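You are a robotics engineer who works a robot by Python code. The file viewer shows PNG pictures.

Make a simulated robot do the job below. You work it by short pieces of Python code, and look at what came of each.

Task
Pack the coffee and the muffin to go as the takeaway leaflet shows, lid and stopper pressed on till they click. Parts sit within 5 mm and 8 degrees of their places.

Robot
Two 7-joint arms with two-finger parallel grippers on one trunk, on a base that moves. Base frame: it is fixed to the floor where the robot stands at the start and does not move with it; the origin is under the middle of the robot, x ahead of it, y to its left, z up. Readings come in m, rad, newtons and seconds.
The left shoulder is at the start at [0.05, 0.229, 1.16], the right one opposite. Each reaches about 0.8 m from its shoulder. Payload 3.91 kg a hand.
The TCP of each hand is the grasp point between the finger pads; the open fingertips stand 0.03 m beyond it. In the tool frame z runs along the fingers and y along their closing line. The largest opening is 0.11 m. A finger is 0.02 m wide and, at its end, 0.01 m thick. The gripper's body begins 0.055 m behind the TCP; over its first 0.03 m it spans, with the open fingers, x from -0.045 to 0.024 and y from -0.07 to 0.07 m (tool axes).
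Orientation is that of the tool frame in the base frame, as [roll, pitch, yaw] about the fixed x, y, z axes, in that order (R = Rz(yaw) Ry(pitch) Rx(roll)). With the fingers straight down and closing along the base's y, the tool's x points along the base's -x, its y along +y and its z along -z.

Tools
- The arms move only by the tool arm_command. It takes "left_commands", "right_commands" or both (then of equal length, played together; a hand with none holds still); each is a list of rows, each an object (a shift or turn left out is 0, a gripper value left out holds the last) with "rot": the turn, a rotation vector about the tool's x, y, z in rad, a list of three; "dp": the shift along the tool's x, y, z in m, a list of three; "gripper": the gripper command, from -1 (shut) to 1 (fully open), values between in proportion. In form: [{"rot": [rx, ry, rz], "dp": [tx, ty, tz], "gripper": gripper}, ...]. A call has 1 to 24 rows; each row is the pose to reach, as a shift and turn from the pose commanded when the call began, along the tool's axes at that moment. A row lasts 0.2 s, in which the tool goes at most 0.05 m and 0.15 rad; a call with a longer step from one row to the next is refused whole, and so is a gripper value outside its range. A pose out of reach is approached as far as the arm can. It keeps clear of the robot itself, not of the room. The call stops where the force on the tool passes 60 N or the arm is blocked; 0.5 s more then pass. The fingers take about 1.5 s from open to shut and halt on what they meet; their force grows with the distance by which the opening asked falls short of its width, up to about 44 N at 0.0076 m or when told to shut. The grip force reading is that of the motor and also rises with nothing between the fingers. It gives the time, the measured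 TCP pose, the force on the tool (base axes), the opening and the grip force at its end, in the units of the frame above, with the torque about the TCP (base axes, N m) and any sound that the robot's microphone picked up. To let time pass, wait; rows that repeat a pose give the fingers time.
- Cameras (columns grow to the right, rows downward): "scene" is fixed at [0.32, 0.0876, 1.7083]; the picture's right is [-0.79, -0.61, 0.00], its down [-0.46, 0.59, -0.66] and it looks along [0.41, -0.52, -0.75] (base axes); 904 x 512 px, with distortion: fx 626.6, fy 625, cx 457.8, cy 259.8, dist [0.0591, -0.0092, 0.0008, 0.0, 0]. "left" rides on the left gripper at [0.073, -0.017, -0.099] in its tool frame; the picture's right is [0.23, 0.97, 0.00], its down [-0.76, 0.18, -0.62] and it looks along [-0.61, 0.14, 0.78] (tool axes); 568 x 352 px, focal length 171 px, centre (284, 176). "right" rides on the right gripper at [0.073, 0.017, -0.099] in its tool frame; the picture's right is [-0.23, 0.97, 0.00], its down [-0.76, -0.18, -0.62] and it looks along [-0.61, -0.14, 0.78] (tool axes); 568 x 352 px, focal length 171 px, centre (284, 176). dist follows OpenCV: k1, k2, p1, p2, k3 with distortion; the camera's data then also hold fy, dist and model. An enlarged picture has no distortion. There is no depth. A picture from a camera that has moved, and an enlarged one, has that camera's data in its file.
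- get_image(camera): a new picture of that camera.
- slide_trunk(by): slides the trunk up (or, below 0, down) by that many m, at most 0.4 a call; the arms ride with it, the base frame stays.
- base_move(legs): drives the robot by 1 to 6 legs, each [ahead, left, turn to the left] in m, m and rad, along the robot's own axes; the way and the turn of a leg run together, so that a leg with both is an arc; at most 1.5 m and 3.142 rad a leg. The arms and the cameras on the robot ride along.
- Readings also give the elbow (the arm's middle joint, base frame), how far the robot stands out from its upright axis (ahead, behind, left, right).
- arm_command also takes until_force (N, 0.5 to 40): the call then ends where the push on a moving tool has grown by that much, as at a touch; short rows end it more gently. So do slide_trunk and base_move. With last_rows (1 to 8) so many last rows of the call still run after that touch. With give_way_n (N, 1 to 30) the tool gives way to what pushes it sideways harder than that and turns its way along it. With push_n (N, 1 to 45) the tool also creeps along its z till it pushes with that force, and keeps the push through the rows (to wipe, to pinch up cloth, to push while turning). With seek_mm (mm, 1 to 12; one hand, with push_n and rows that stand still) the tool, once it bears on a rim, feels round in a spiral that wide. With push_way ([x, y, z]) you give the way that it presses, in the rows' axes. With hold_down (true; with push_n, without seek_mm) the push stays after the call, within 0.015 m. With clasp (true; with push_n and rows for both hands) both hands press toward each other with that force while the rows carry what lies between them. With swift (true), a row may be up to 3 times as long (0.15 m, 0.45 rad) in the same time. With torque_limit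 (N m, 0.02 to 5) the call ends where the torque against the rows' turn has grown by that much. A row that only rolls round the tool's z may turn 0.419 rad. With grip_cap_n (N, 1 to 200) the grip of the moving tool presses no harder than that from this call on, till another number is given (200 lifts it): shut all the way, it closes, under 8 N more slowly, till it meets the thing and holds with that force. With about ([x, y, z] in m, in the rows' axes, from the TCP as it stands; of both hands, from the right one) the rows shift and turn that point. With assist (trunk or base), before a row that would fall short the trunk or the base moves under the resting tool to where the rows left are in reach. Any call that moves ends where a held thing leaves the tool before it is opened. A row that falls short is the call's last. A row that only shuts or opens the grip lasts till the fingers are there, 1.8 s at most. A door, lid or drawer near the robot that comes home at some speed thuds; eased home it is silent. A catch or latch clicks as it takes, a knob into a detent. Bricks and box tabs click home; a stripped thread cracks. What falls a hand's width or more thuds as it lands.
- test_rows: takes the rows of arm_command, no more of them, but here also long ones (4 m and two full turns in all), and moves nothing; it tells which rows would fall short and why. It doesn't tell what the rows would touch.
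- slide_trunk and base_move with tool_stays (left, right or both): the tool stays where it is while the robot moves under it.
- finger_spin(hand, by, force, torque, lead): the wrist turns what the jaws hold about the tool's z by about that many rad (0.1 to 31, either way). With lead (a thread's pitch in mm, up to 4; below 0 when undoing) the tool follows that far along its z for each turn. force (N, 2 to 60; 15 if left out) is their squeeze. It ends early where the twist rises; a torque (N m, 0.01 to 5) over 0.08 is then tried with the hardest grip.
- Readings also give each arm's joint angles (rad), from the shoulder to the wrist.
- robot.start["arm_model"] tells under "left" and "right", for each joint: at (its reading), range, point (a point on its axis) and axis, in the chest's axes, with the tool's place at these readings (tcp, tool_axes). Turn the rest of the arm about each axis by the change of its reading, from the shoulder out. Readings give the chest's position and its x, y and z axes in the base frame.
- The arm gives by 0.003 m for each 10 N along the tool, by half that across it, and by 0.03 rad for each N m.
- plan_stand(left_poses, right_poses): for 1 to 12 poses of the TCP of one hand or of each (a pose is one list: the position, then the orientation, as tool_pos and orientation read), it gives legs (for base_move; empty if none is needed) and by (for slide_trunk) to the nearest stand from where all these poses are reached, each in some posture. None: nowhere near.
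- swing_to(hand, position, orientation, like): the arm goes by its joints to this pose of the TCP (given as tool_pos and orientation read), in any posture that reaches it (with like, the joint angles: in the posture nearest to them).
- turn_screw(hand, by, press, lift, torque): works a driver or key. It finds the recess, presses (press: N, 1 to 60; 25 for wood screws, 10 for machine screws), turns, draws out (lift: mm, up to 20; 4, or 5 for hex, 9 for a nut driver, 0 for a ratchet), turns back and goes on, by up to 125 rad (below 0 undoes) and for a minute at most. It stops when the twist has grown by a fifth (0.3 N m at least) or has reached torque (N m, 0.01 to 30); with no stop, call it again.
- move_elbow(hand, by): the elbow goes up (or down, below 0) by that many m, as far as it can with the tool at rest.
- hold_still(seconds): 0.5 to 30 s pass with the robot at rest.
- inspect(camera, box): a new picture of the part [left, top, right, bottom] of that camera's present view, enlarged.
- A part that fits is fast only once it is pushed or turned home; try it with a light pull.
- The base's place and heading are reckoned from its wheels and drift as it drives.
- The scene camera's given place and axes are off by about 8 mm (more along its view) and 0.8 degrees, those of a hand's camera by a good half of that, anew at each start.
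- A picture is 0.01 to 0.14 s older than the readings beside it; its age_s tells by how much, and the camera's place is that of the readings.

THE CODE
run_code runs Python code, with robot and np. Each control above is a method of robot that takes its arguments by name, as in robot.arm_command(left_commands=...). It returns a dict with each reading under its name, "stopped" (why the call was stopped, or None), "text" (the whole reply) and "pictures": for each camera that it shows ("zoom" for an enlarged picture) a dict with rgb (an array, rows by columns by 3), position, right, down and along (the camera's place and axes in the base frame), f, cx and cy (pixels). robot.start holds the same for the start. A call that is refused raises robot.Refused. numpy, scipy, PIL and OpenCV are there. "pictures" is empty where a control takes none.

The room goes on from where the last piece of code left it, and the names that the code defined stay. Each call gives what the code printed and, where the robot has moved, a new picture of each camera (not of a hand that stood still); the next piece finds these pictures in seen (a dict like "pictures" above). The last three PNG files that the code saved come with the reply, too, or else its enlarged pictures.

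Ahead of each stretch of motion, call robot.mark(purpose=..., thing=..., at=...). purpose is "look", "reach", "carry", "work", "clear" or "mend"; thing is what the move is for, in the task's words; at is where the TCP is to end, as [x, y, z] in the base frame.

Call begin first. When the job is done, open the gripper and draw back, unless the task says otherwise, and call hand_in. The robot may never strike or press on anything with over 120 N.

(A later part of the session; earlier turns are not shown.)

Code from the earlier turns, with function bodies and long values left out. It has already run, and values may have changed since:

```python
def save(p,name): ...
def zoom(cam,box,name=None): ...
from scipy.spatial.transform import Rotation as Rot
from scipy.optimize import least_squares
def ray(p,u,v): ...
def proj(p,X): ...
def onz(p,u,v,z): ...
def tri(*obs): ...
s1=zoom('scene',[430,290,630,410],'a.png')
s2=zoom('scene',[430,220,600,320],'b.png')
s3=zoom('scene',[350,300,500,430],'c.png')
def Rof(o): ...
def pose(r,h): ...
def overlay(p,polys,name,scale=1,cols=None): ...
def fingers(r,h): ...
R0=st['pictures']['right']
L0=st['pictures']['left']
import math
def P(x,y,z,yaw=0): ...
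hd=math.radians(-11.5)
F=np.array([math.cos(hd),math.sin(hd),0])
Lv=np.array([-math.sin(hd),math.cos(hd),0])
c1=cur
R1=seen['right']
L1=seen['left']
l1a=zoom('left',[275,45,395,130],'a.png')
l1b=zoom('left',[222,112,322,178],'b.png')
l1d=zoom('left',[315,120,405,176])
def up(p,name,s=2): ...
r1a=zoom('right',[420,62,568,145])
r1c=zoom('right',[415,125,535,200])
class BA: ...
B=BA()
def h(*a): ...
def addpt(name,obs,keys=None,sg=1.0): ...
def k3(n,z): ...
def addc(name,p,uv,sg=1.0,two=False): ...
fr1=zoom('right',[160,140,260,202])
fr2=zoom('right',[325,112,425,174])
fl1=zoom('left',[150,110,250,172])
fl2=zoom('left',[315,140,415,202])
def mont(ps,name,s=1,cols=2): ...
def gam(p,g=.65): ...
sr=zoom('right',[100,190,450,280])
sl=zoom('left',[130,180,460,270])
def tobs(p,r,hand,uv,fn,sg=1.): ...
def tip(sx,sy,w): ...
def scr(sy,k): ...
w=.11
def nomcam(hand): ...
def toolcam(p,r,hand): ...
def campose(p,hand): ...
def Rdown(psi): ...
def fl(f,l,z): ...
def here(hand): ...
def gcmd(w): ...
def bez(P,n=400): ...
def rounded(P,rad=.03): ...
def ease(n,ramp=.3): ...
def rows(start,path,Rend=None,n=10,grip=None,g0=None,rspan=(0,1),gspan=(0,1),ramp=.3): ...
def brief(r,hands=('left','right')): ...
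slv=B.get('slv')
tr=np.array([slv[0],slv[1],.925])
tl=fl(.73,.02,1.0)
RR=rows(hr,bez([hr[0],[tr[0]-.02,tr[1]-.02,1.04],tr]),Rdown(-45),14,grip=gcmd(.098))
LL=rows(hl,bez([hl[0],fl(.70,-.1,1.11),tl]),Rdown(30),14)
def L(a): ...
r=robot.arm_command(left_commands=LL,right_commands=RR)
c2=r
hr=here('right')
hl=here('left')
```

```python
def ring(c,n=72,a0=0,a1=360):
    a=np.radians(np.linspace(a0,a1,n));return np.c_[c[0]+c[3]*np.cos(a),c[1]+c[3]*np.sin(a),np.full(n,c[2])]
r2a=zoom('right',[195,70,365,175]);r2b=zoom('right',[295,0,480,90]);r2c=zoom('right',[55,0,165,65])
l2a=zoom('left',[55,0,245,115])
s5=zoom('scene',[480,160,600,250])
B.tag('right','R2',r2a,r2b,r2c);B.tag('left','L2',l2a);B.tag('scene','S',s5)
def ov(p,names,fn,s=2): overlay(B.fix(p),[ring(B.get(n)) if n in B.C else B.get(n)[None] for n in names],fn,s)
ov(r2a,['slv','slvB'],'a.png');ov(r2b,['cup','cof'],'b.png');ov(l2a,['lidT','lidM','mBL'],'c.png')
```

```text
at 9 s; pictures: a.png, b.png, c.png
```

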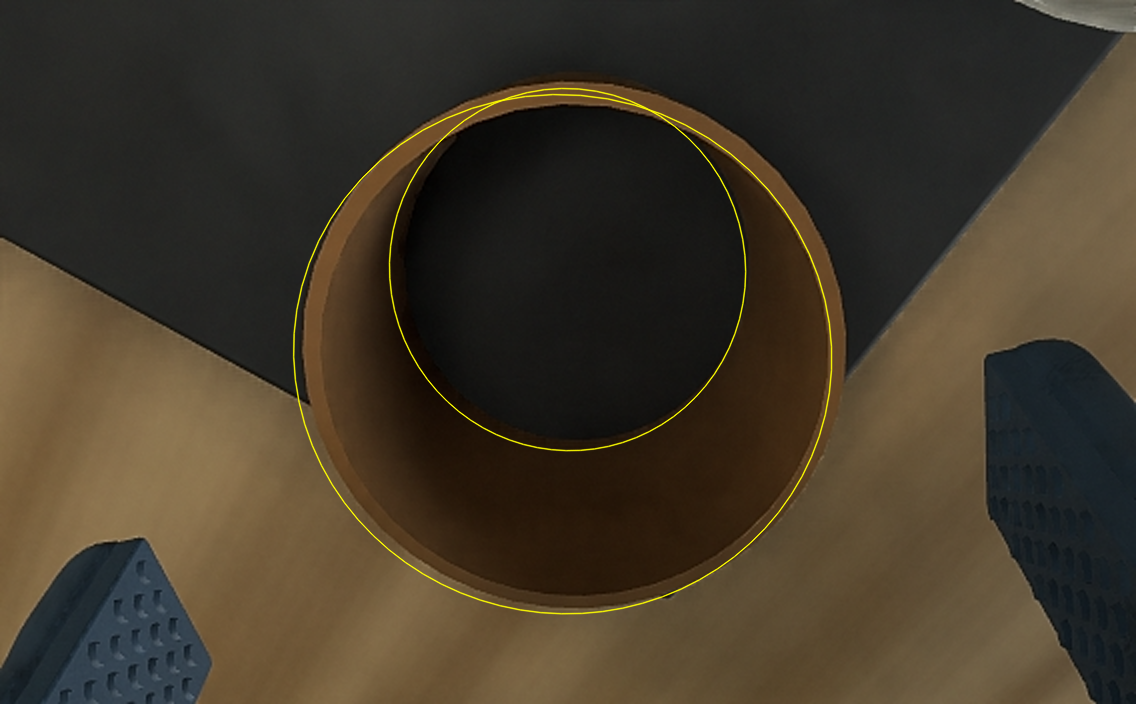

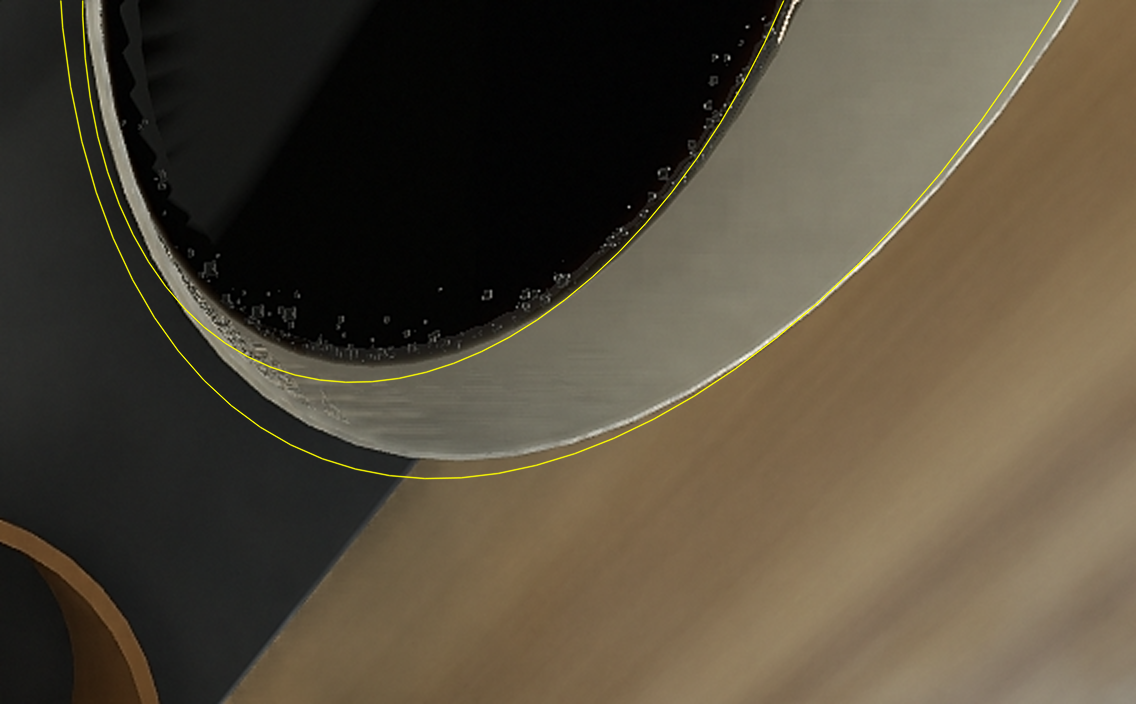

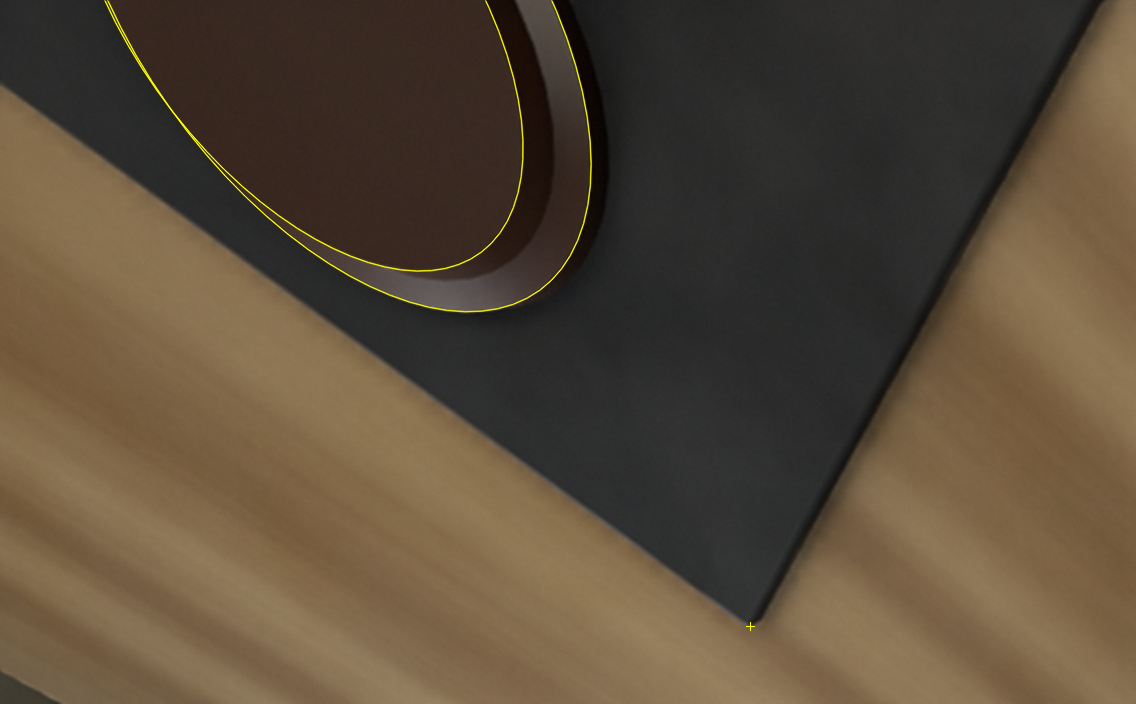

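```python
addc('slv',r2a,[(570,81),(303,340),(847,350),(580,608)],two=1)
addc('slvI',r2a,[(570,105),(321,340),(829,350),(580,595)],two=1)
addc('cup',r2b,[(86,20),(120,190),(300,420),(460,460),(700,389),(900,234),(1065,20)],1.5,two=1)
addc('lidT',l2a,[(523,150),(420,271),(496,25),(170,107)],two=1)
addc('lidM',l2a,[(591,160),(468,312),(562,25)],two=1)
addc('lidB',l2a,[(608,160),(580,25)],two=1)
addpt('mBL',[(l2a,h(752,626))],sg=1.5)
tobs(r2a,c2,'right',h(144,537),tip(1,-1,.098),1.2);tobs(r2a,c2,'right',h(213,664),tip(-1,-1,.098),1.2)
tobs(r2a,c2,'right',h(984,355),tip(1,1,.098),1.2);tobs(r2a,c2,'right',h(987,512),tip(-1,1,.098),1.2)
print(B.solve());B.cams();B.show(['pR','pL','cup','slv','lidT','lidB','hole','stop'])
print({k:(round(B.v[k],4),round(B.sd[k],4)) for k in('fa','fb','fc','sx','sz','sy1','sy2')})
for lab,r_ in B.res(B.v,True):
    if np.abs(r_).max()>2: print(lab,r_)
ov(r2c,['stop','mFR'],'a.png')
overlay(B.fix(s5),fingers(c2,'right'),'b.png')
```

```text
54.489222013900815
scene [-0.0028 -0.004  -0.0057 -0.0097 -0.0031 -0.0034] [0.0024 0.0027 0.0019 0.0022 0.0022 0.0018]
left [-0.0038  0.0026  0.0043 -0.0047 -0.0045 -0.0034] [0.0002 0.0011 0.0016 0.0016 0.0011 0.0009]
right [ 0.0035  0.0011  0.0099 -0.0008  0.0033 -0.    ] [0.0002 0.0011 0.0016 0.0016 0.0011 0.0009]
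drift [-0.0037, 0.0025, -0.0006]
pR [ 0.5833 -0.4589  0.843   0.041 ] +- [0.0005 0.0004 0.002  0.0001]
pL [ 0.6025 -0.3688  0.843   0.041 ] +- [0.0006 0.0004 0.002  0.0001]
cup [ 0.7157 -0.4968  0.8992  0.04  ] +- [0.0006 0.0004 0.002  0.0001]
slv [ 0.6977 -0.6013  0.8531  0.0399] +- [0.0006 0.0005 0.002  0.0001]
lidT [ 0.7427 -0.3561  0.8228  0.0362] +- [0.0006 0.0005 0.002  0.0001]
lidB [ 0.7427 -0.3561  0.8062  0.0432] +- [0.0006 0.0005 0.0021 0.0003]
hole [ 0.7297 -0.3764  0.8228] +- [0.0006 0.0005 0.002 ]
stop [ 0.5502 -0.5688  0.8369] +- [0.0005 0.0005 0.002 ]
{'fa': (0.0098, np.float64(0.0001)), 'fb': (0.0006, np.float64(0.0004)), 'fc': (0.0289, np.float64(0.0018)), 'sx': (0.023, np.float64(0.0003)), 'sz': (-0.0645, np.float64(0.0018)), 'sy1': (0.0253, np.float64(0.0002)), 'sy2': (0.0461, np.float64(0.0004))}
('R1', 'pLb') [ 0.5063 -2.0987]
('S', 'cof') [ 0.7451 -3.2193  0.1472]
at 9 s; pictures: a.png, b.png
```

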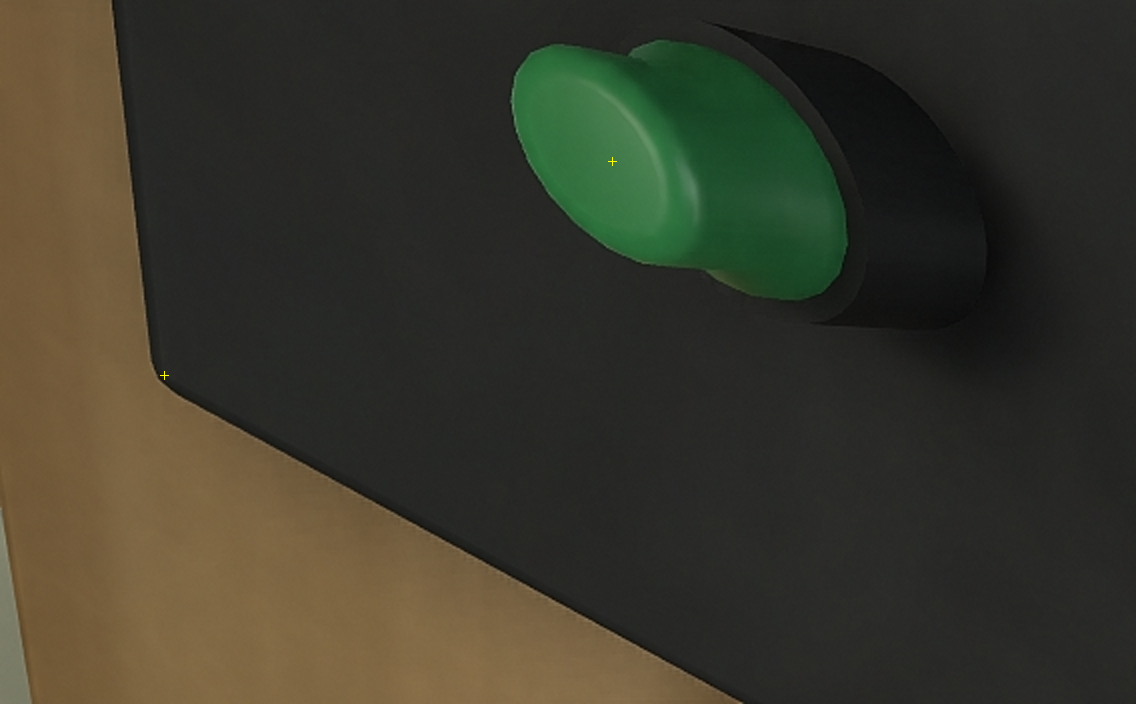

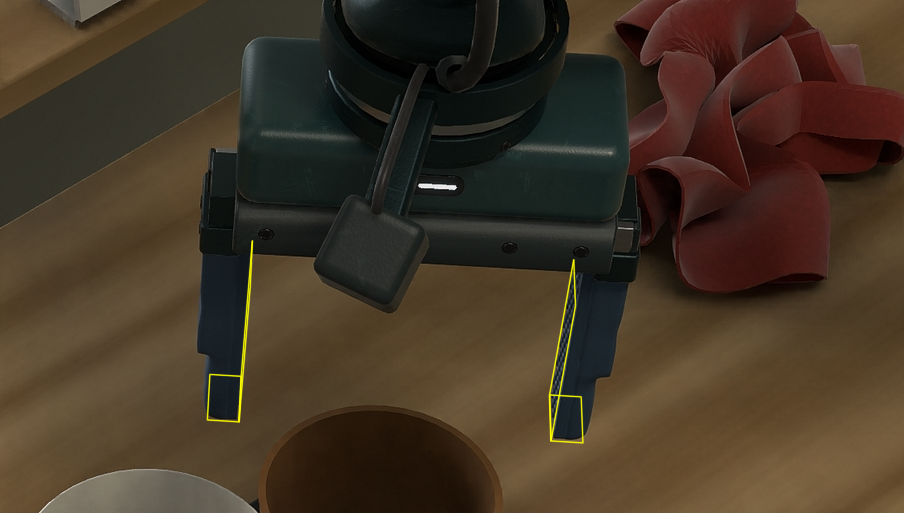

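```python
slv=B.get('slv');tg=np.array([slv[0],slv[1],.867])
hr=here('right')
RR=rows(hr,[hr[0],tg],Rdown(-45),5)
RR.append({**RR[-1],'gripper':-1})
r=robot.arm_command(right_commands=RR,grip_cap_n=9);brief(r,['right'])
hr=here('right');print(hr[0]-tg,Rot.from_matrix(hr[1]@Rdown(-45).T).as_rotvec())
```

```text
max step 0.0147 0.001
stopped: None
t: 15.5
right_tool_pos: [0.6997, -0.6022, 0.8686]
right_orientation: [-3.141, -0.003, 2.156]
right_force: [-0.1, -0.9, 0.3]
right_moment: [0.0, 0.02, -0.03]
right_width: 0.017
right_finger_force: 0.0
right_joint angles: [1.457, 0.419, -1.723, 1.227, -1.6, 1.353, -1.536]
right_elbow: [0.45, -0.7536, 1.1246]
right joints allow a turn about the tool's z of: [4.538, -1.396]
chest position: [0.1835, -0.3586, 1.16]
[ 0.0011 -0.0003  0.0004] [0.0021 0.0029 0.0016]
at 16 s; pictures: scene, right
```

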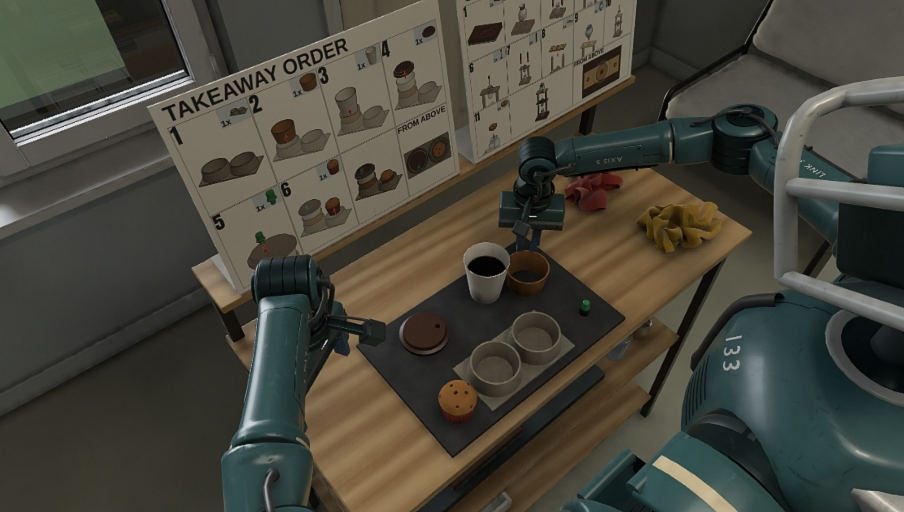

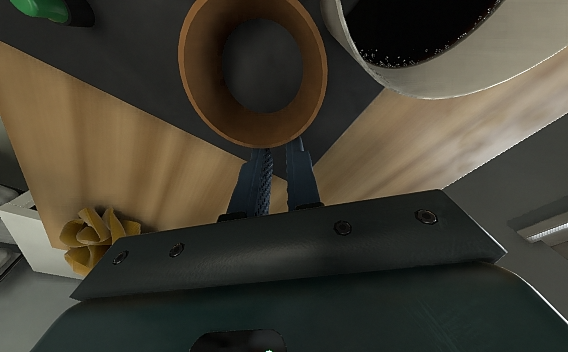

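```python
c3=r
R3=robot.get_image(camera='right');print(R3['text']);R3=R3['pictures']['right']
s6=zoom('scene',[450,200,590,310]);r3a=zoom('right',[140,0,380,165]);r3b=zoom('right',[210,120,340,220])
B.tag('right','R3',R3,r3a,r3b);B.tag('scene','S',s6)
ov(s6,['slv','cup','cupB'],'a.png',1);ov(r3a,['slv','cup'],'b.png');up(gam(r3b),'c.png')
```

```text
taken
at 16 s; pictures: a.png, b.png, c.png
```

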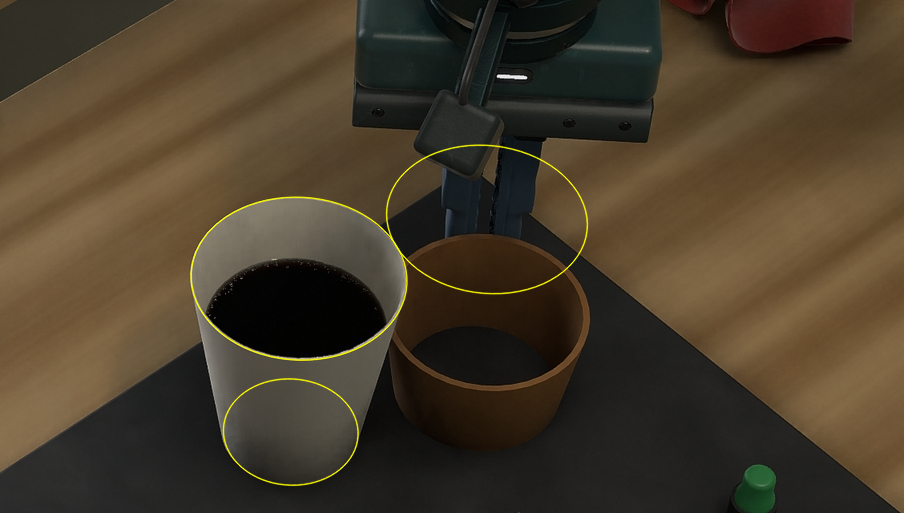

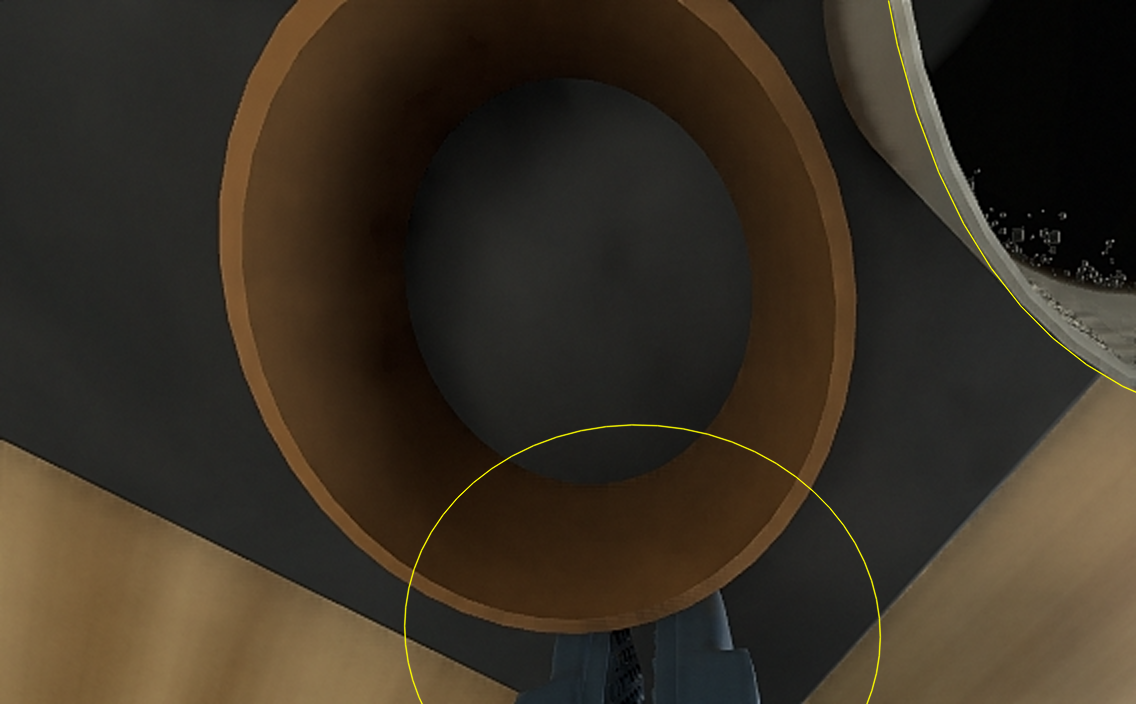

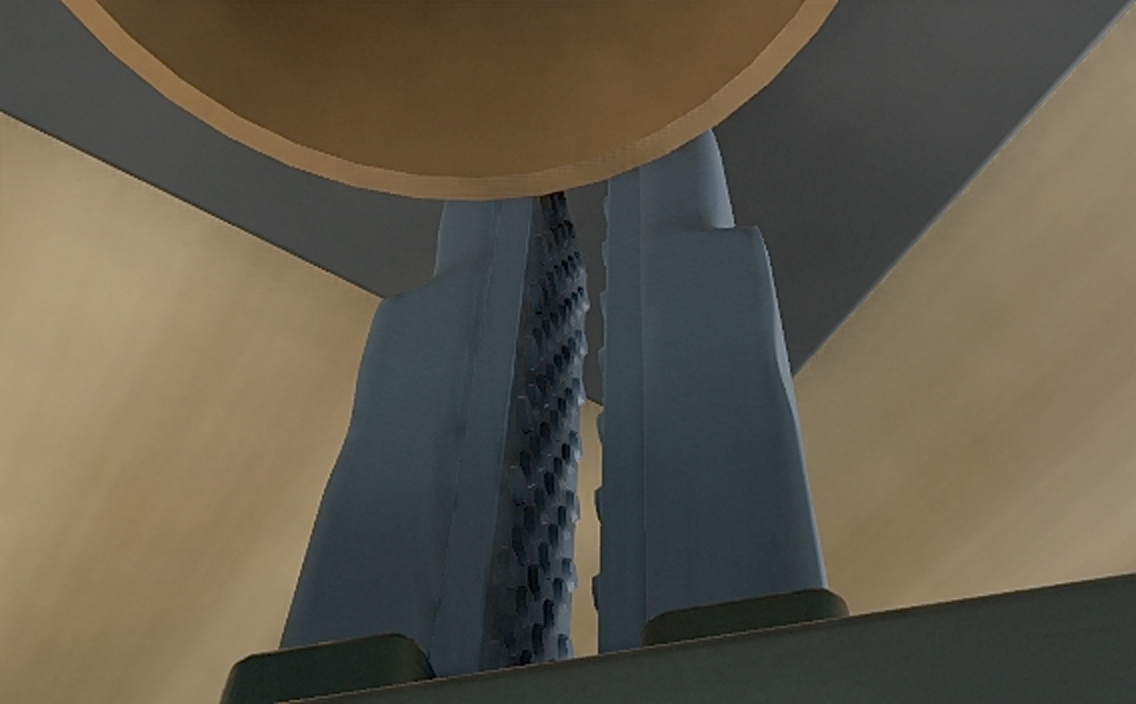

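```python
def circ3(c,n,r,m=360):
    n=n/np.linalg.norm(n);a=np.cross(n,[0,1,0]);a/=np.linalg.norm(a);b=np.cross(n,a);t=np.linspace(0,2*np.pi,m)
    return c+r*(np.outer(np.cos(t),a)+np.outer(np.sin(t),b))
def cres(q,uv,c,n,r):
    def rad(uv):
        d=q['along']+np.outer((uv[:,0]-q['cx'])/q['f'],q['right'])+np.outer((uv[:,1]-q['cy'])/q['f'],q['down'])
        X=q['position']+d*(((c-q['position'])@n)/(d@n))[:,None];return np.linalg.norm(X-c,axis=1)
    r0=rad(uv);g=np.hypot(rad(uv+[1,0])-r0,rad(uv+[0,1])-r0);return (r0-r)/g
def fitbody(obs,c0,tilt=True,zfix=None):
    # obs: (picture, uv, offset along the axis, radius)
    O=[(B.fix(p),np.array(uv,float),dz,r_) for p,uv,dz,r_ in obs]
    def f(x):
        n=np.array([x[3],x[4],1.]);n/=np.linalg.norm(n)
        out=[cres(q,uv,x[:3]+dz*n,n,r_) for q,uv,dz,r_ in O]
        out.append(x[3:]/(.3 if tilt else 1e-5))
        if zfix is not None: out.append([(x[2]-zfix)/1e-4])
        return np.concatenate(out)
    s=least_squares(f,np.r_[c0,0,0],x_scale=[.001]*3+[.02]*2,loss='soft_l1',f_scale=1.5)
    sd=np.sqrt(np.diag(np.linalg.pinv(s.jac.T@s.jac)))
    print('centre',s.x[:3],'tilt deg',np.degrees(s.x[3:]),'sd',sd,'rms',np.sqrt(np.mean(s.fun**2)).round(2));return s.x
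x=fitbody([(s6,[(486,234),(590,315),(494,391),(400,348)],0,.0399),(r3a,h((219,230),(857,305),(570,634),(292,0),(740,0)),0,.0399),(r3a,h((243,235),(836,305),(572,619)),0,.0373),(r3a,h((568,78),(408,265),(753,290),(590,484)),-.047,.0305)],[.672,-.563,.853])
slv2=x[:3]
print(np.linalg.norm(slv2[:2]-slv[:2]),np.linalg.norm(slv2[:2]-B.get('cup')[:2]))
q=B.fix(r3a)
for uv in h((568,78),(408,265),(753,290),(590,484)): print(np.linalg.norm(onz(q,*uv,.8062)[:2]-slv2[:2]))
```

```text
centre [ 0.6702 -0.5604  0.8537] tilt deg [-0.3267  0.0475] sd [0.0002 0.0002 0.0002 0.0066 0.0059] rms 0.8
0.049205435110021054 0.0782404845232747
0.030555842910826282
0.03064966350667883
0.030876283889068625
0.031572726741883966
at 16 s; pictures: none, as the robot has not moved
```

```python
hr=here('right');R45=Rdown(-45);al=math.radians(7.9)
er=-R45[:,1];zt=-math.sin(al)*er-math.cos(al)*np.array([0,0,1.]);xt=R45[:,0];Rp=np.array([xt,np.cross(zt,xt),zt]).T
rim=np.array([slv2[0],slv2[1],.8533])+.0383*er
tg=rim-.014*zt
path=rounded([hr[0],hr[0]-.004*xt+[0,0,.036],tg-.036*zt,tg],.018)
RR=rows(hr,path,Rp,9,grip=gcmd(.026))
print(robot.test_rows(right_commands=RR)['text'])
robot.mark(purpose="mend",thing="cup sleeve",at=L(tg))
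r=robot.arm_command(right_commands=RR);brief(r,['right'])
hr=here('right');print(hr[0]-tg,Rot.from_matrix(hr[1]@Rp.T).as_rotvec())
```

```text
max step 0.0182 0.02
every row is in reach
stopped: None
t: 18.3
right_tool_pos: [0.6366, -0.5811, 0.8685]
right_orientation: [3.005, -0.004, 2.153]
right_force: [-0.7, 0.4, 0.0]
right_moment: [0.02, -0.02, 0.01]
right_width: 0.0258
right_finger_force: 0.0
right_joint angles: [1.44, 0.623, -1.723, 1.665, -1.737, 1.223, -1.278]
right_elbow: [0.4132, -0.8056, 1.1219]
right joints allow a turn about the tool's z of: [4.363, -1.745]
chest position: [0.1835, -0.3585, 1.1601]
[-0.0007  0.0007  0.0004] [ 0.0022  0.0035 -0.0022]
at 18 s; pictures: scene, right
```

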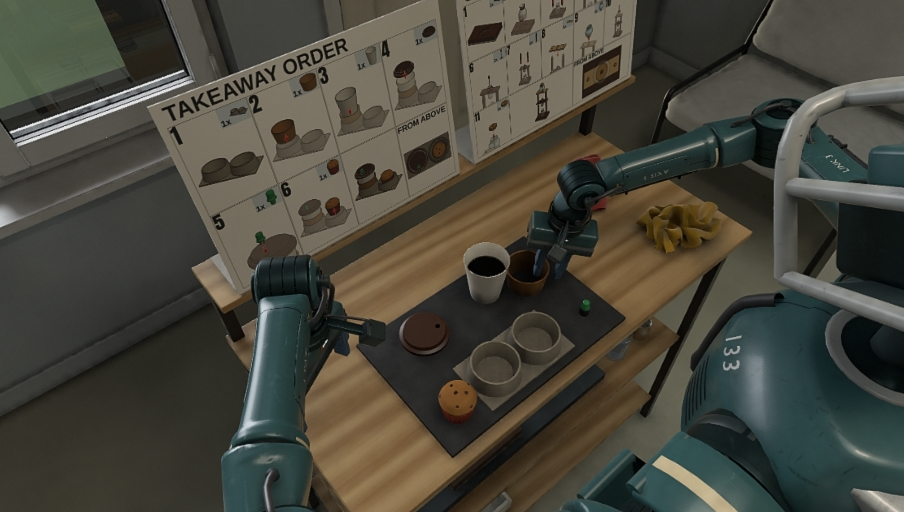

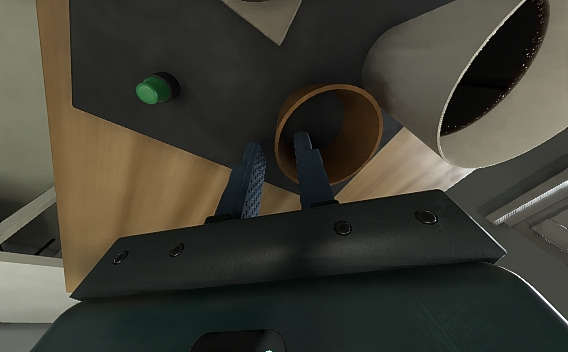

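```python
r4a=zoom('right',[115,58,200,118]);r4b=zoom('right',[225,75,395,200]);r4c=zoom('right',[215,0,345,70]);r4d=zoom('right',[350,0,568,180]);c4=r
B.tag('right','R4',r4a,r4b,r4c,r4d)
r=robot.arm_command(right_commands=[{'gripper':-1}],grip_cap_n=8);brief(r,['right'])
r5=zoom('right',[225,75,395,200]);B.tag('right','R5',r5)
overlay(B.fix(gam(r5,.8)),[ring([*slv2[:2],.8533,.0399])],'a.png',2)
ov(r4a,['stop'],'b.png');ov(r4d,['cup','cupB'],'c.png')
```

```text
stopped: None
t: 20.1
right_tool_pos: [0.6366, -0.5813, 0.8685]
right_orientation: [3.005, -0.004, 2.151]
right_force: [0.3, 0.2, 0.5]
right_mean force: [-0.16, -0.07, 0.17]
right_moment: [0.03, -0.04, 0.0]
right_width: 0.0021
right_finger_force: 44.3
right_joint angles: [1.44, 0.625, -1.723, 1.665, -1.738, 1.222, -1.276]
right_elbow: [0.4132, -0.8056, 1.1219]
right joints allow a turn about the tool's z of: [4.363, -1.745]
chest position: [0.1835, -0.3586, 1.1601]
at 20 s; pictures: scene, right, a.png, b.png, c.png
```

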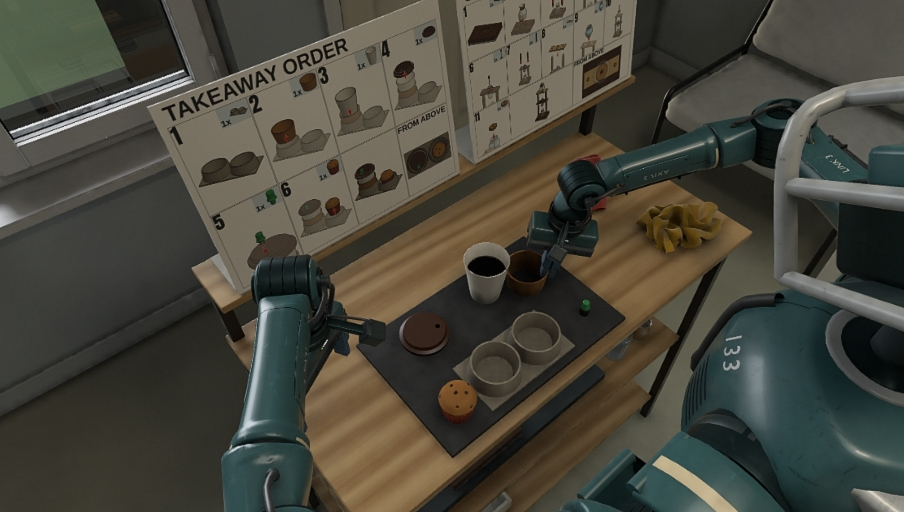

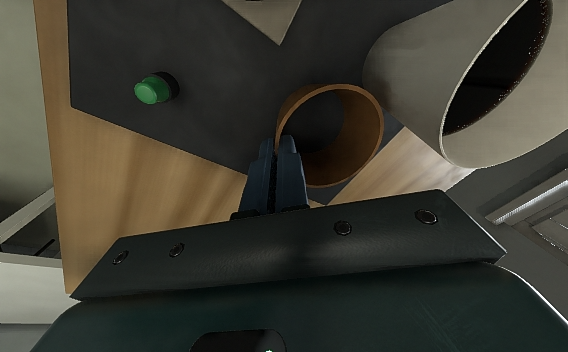

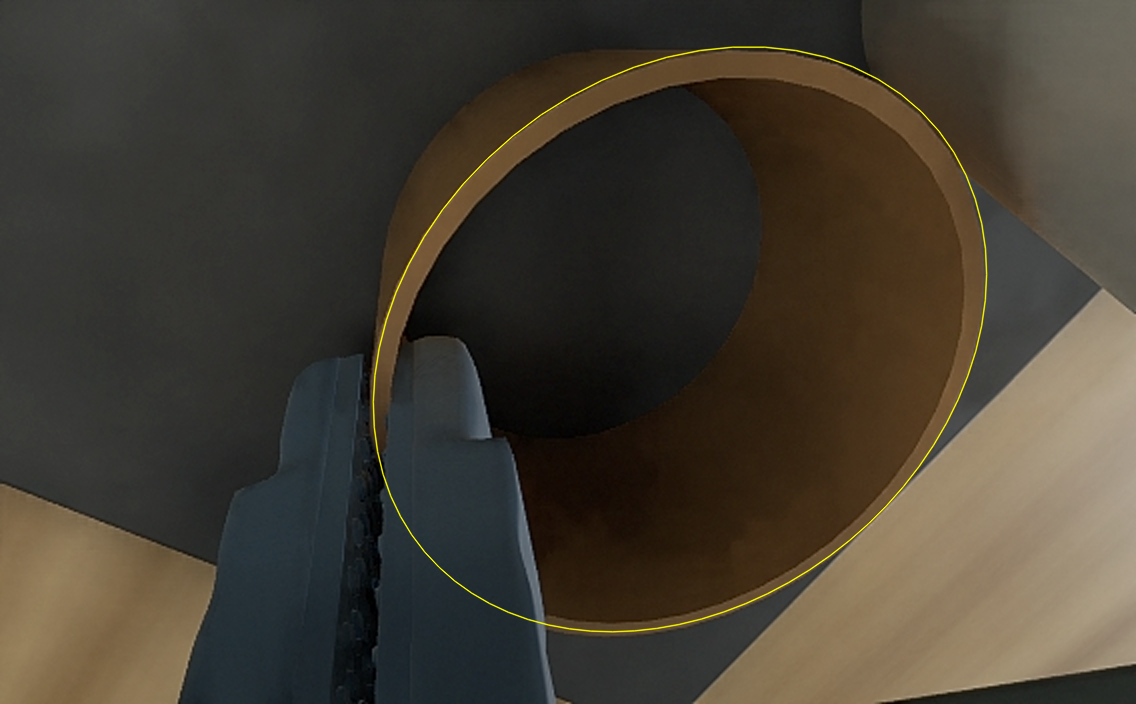

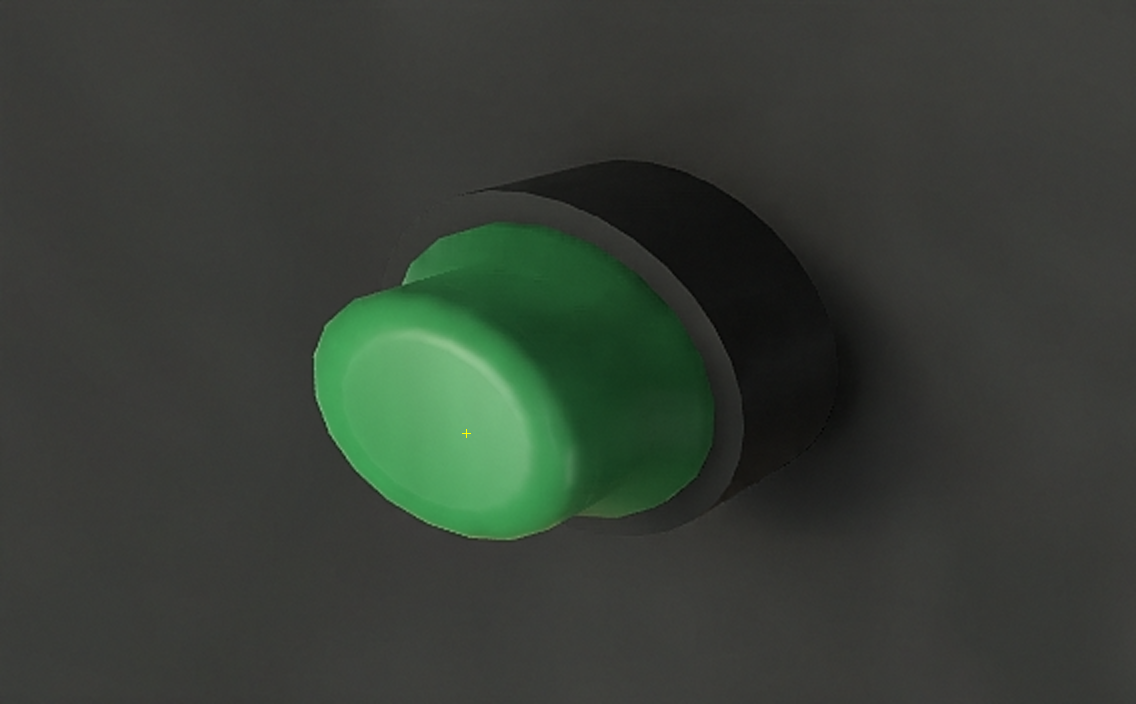

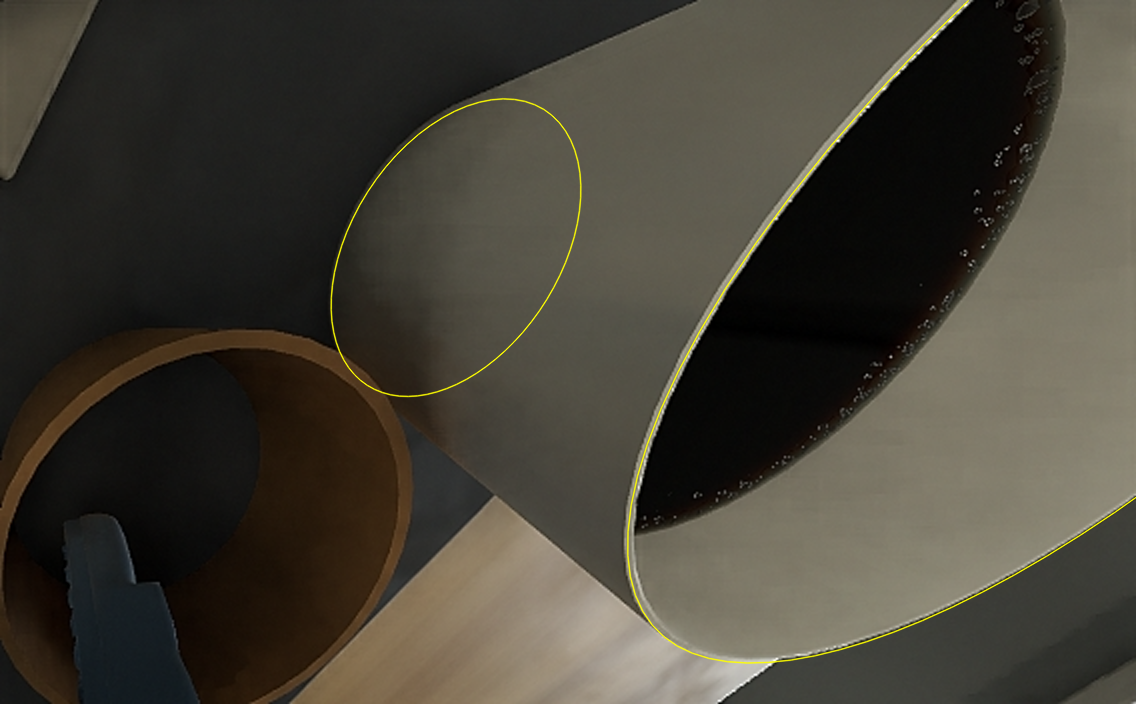

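```python
hr=here('right');c0=np.array([slv2[0],slv2[1],.8533]);off=hr[0]-c0
pL=B.get('pL');cup=B.get('cup')
cp=rounded([c0,c0+[-.014,-.012,.066],[.612,-.49,.925],[pL[0],pL[1],.922],[pL[0],pL[1],.900]],[.03,.05,.03])
print('cup clearance',np.min(np.linalg.norm(cp[:,:2]-cup[:2],axis=1)[cp[:,2]>.885])-.08)
RR=rows(hr,cp+off,Rp,14)
print(robot.test_rows(right_commands=RR)['text'])
robot.mark(purpose="carry",thing="cup sleeve",at=L(np.array([pL[0],pL[1],.870])+off))
r=robot.arm_command(right_commands=RR);brief(r,['right'])
hr=here('right');print(hr[0]-cp[-1]-off,Rot.from_matrix(hr[1]@Rp.T).as_rotvec())
r6=zoom('right',[215,50,425,200]);s7=zoom('scene',[435,300,575,410]);r6b=zoom('right',[130,60,300,180]);B.tag('right','R6',r6,r6b);B.tag('scene','S',s7)
cc=hr[0]-off
overlay(B.fix(gam(r6,.8)),[ring([*cc,.0399]),ring(pL)],'a.png',2);overlay(B.fix(s7),[ring([*cc,.0399]),ring(pL)],'b.png',1)
```

```text
cup clearance 0.00834176112776977
max step 0.0259 0.0
every row is in reach
stopped: None
t: 23.4
right_tool_pos: [0.5705, -0.3906, 0.9137]
right_orientation: [3.005, 0.006, 2.151]
right_force: [-0.1, 0.2, 0.1]
right_moment: [0.02, 0.02, 0.0]
right_width: 0.0029
right_finger_force: 11.2
right_joint angles: [1.518, 0.199, -1.7, 1.801, -1.759, 1.358, -0.721]
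right_elbow: [0.4836, -0.6935, 1.1395]
right joints allow a turn about the tool's z of: [4.014, -2.269]
chest position: [0.1841, -0.3583, 1.1587]
[ 0.001  -0.0007 -0.0013] [-0.0058 -0.0011 -0.0055]
at 23 s; pictures: scene, right, a.png, b.png
```

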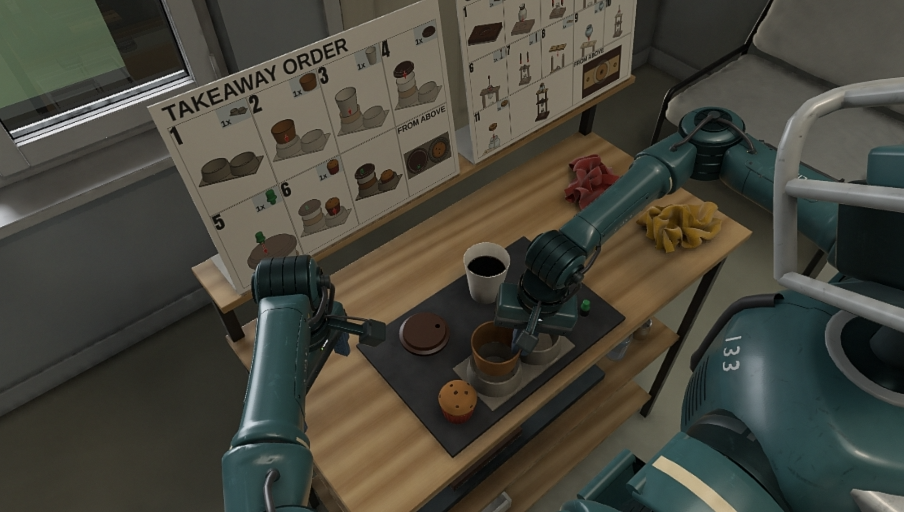

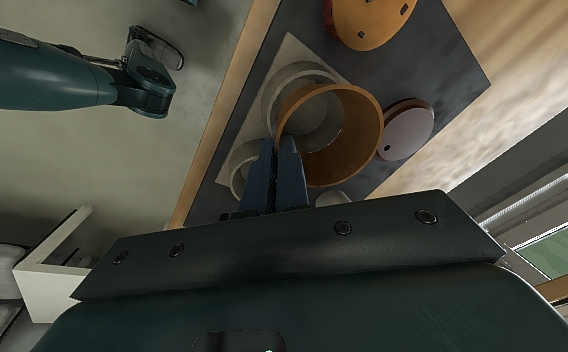

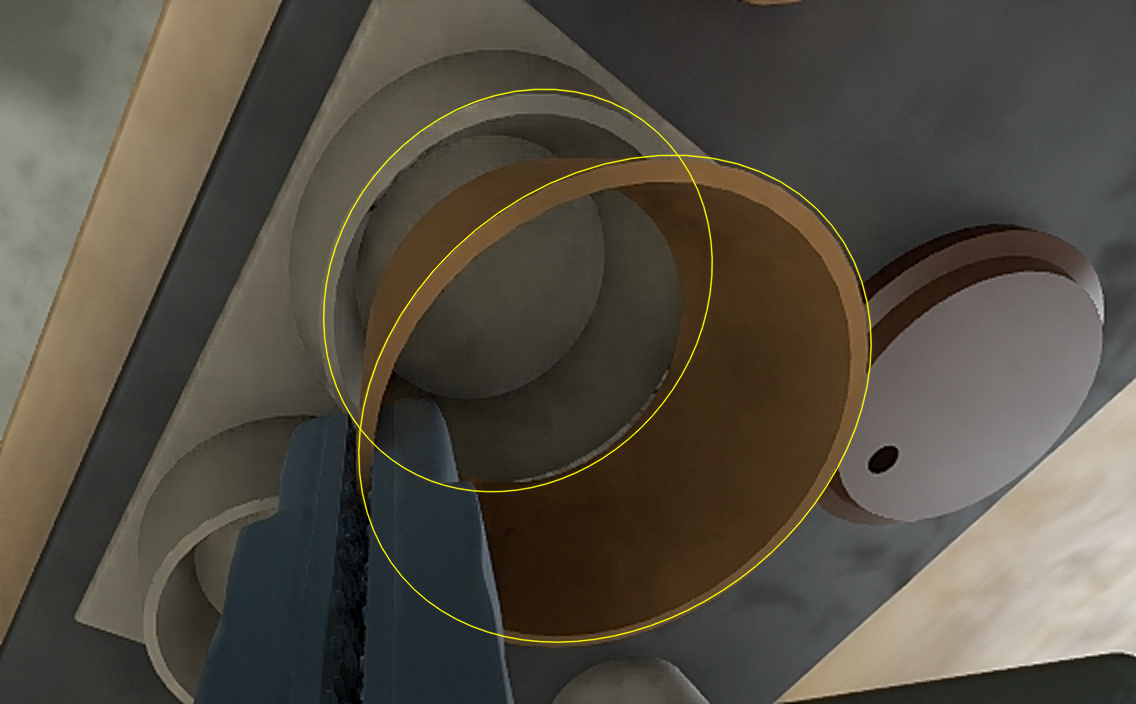

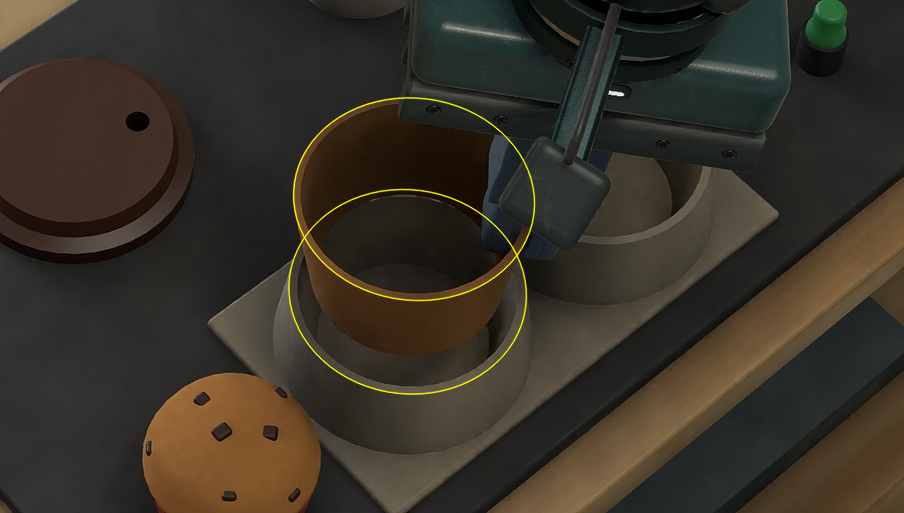

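```python
def torows(start,pts,Rend=None,grip=None):
    t,R=start;rv=Rot.from_matrix(R.T@Rend).as_rotvec() if Rend is not None else np.zeros(3)
    out=[{'dp':L(R.T@(np.array(X)-t)),'rot':L(rv)} for X in pts]
    if grip is not None:
        for o in out:o['gripper']=grip
    return out
hr=here('right');cmd=(cp[-1]+off,Rp)
pts=[np.array([pL[0],pL[1],z])+off for z in(.894,.888,.882,.877,.874,.872,.8705,.8693,.8681,.867,.866)]
r=robot.arm_command(right_commands=torows(hr,pts,Rp),until_force=2.5);brief(r,['right'])
hr=here('right');cc=hr[0]-off;print(cc,Rot.from_matrix(hr[1]@Rp.T).as_rotvec())
r7=zoom('right',[215,50,425,200]);s7=zoom('scene',[435,300,575,410]);B.tag('right','R7',r7);B.tag('scene','S',s7)
overlay(B.fix(gam(r7,.8)),[ring([*cc,.0399]),ring(pL)],'a.png',2);overlay(B.fix(s7),[ring([*cc,.0399]),ring(pL)],'b.png',1)
```

```text
stopped: stopped in row 11 (right hand): the force on the tool changed by as much as was asked; the commanded pose now lies on the row's line, as far along as the tool got
t: 26.1
right_tool_pos: [0.568, -0.3889, 0.8827]
right_orientation: [3.004, -0.006, 2.162]
right_force: [0.4, -0.6, 0.4]
right_moment: [0.07, -0.02, 0.02]
right_width: 0.0029
right_finger_force: 11.0
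right_joint angles: [1.466, 0.194, -1.742, 1.782, -1.815, 1.312, -0.726]
right_elbow: [0.4779, -0.694, 1.1241]
right joints allow a turn about the tool's z of: [4.189, -2.269]
chest position: [0.1841, -0.3584, 1.1587]
stopped in row 11 (right hand): the force on the tool changed by as much as was asked; the commanded pose now lies on the row's line, as far along as the tool got
[ 0.6021 -0.3675  0.869 ] [0.0004 0.002  0.0036]
at 26 s; pictures: scene, right, a.png, b.png
```

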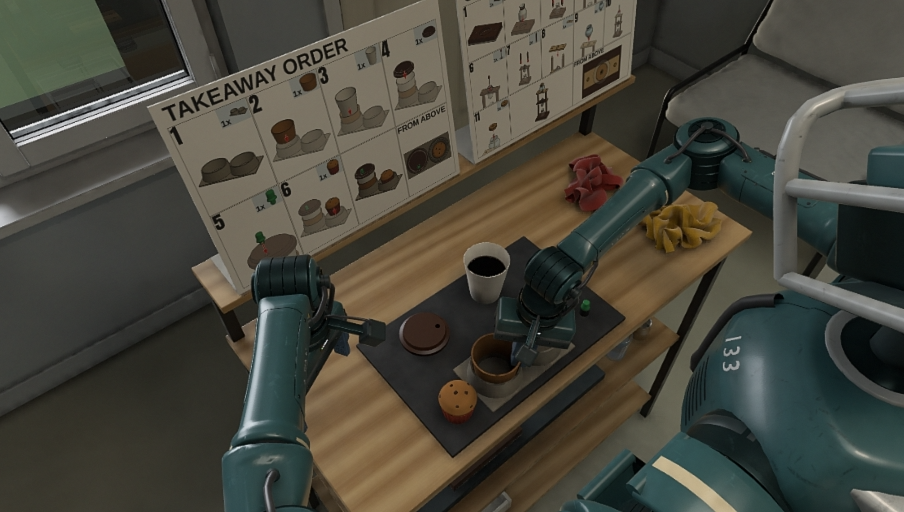

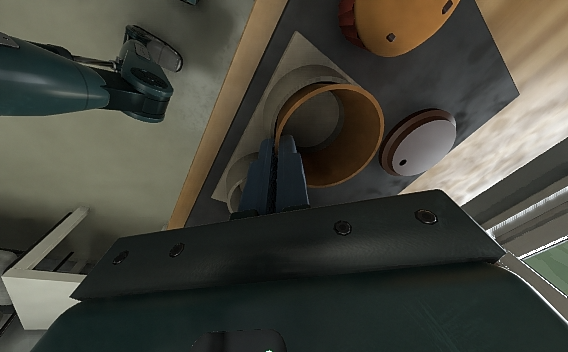

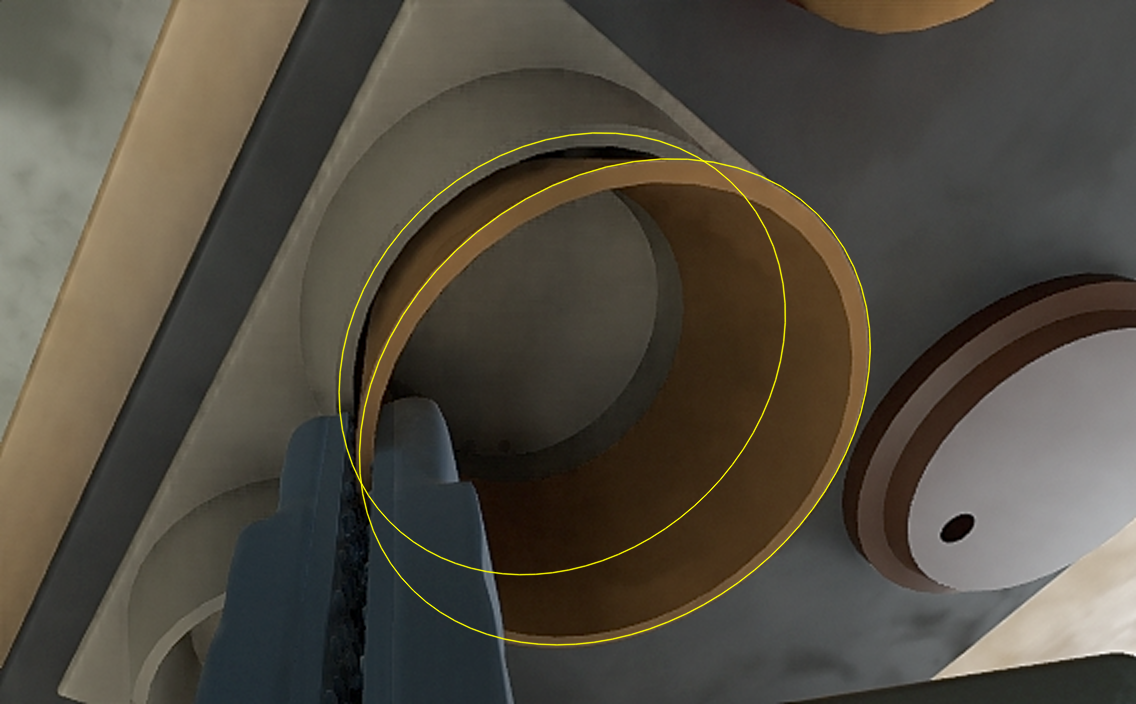

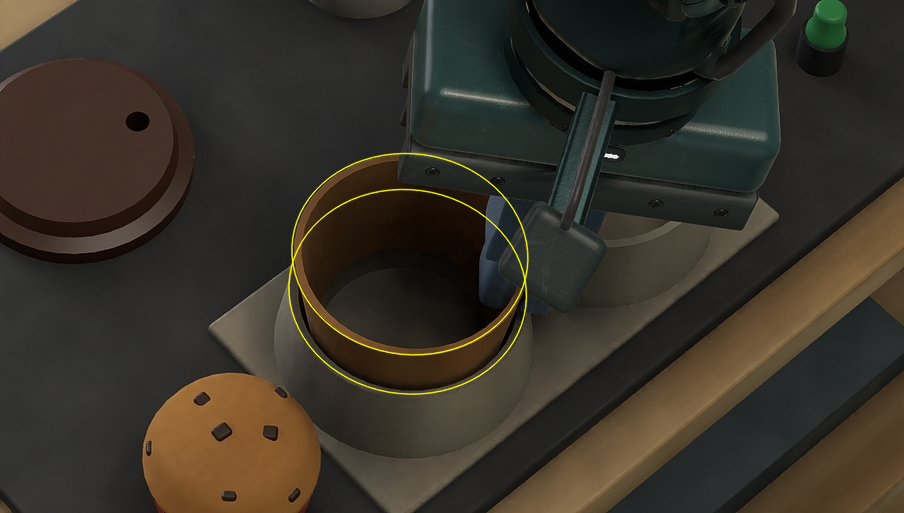

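```python
hr=here('right');cup=B.get('cup')
p1=hr[0]-.035*Rp[:,2];tg=np.array([cup[0],cup[1],.945])
path=rounded([hr[0],hr[0]-.085*Rp[:,2],[cup[0],cup[1],.972],tg],[.05,.027])
RR=[{'gripper':gcmd(.022)}]+rows(hr,path,R45,13,grip=gcmd(.104),g0=gcmd(.022),rspan=(.1,.85),gspan=(.12,.75))
print(robot.test_rows(right_commands=RR)['text'])
robot.mark(purpose="reach",thing="coffee cup",at=L([cup[0],cup[1],.904]))
r=robot.arm_command(right_commands=RR);brief(r,['right']);c8=r
hr=here('right');print(hr[0]-tg,Rot.from_matrix(hr[1]@R45.T).as_rotvec())
r8=zoom('right',[185,70,385,200]);s8=zoom('scene',[440,305,585,415]);B.tag('right','R8',r8);B.tag('scene','S',s8)
ov(r8,['cup','cupB'],'a.png');overlay(B.fix(s8),[ring([*cc,.0399])],'b.png',1)
```

```text
max step 0.0265 0.018
every row is in reach
stopped: None
t: 29.5
right_tool_pos: [0.7149, -0.497, 0.9449]
right_orientation: [3.135, -0.003, 2.161]
right_force: [-0.2, 0.9, 0.1]
right_moment: [-0.03, -0.02, -0.02]
right_width: 0.1037
right_finger_force: 0.2
right_joint angles: [1.555, 0.182, -1.627, 1.136, -1.559, 1.503, -1.405]
right_elbow: [0.4826, -0.6886, 1.1556]
right joints allow a turn about the tool's z of: [4.363, -1.571]
chest position: [0.1841, -0.3583, 1.1588]
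[-0.0006 -0.0007 -0.001 ] [ 0.0066 -0.004   0.0039]
at 29 s; pictures: scene, right, a.png, b.png
```

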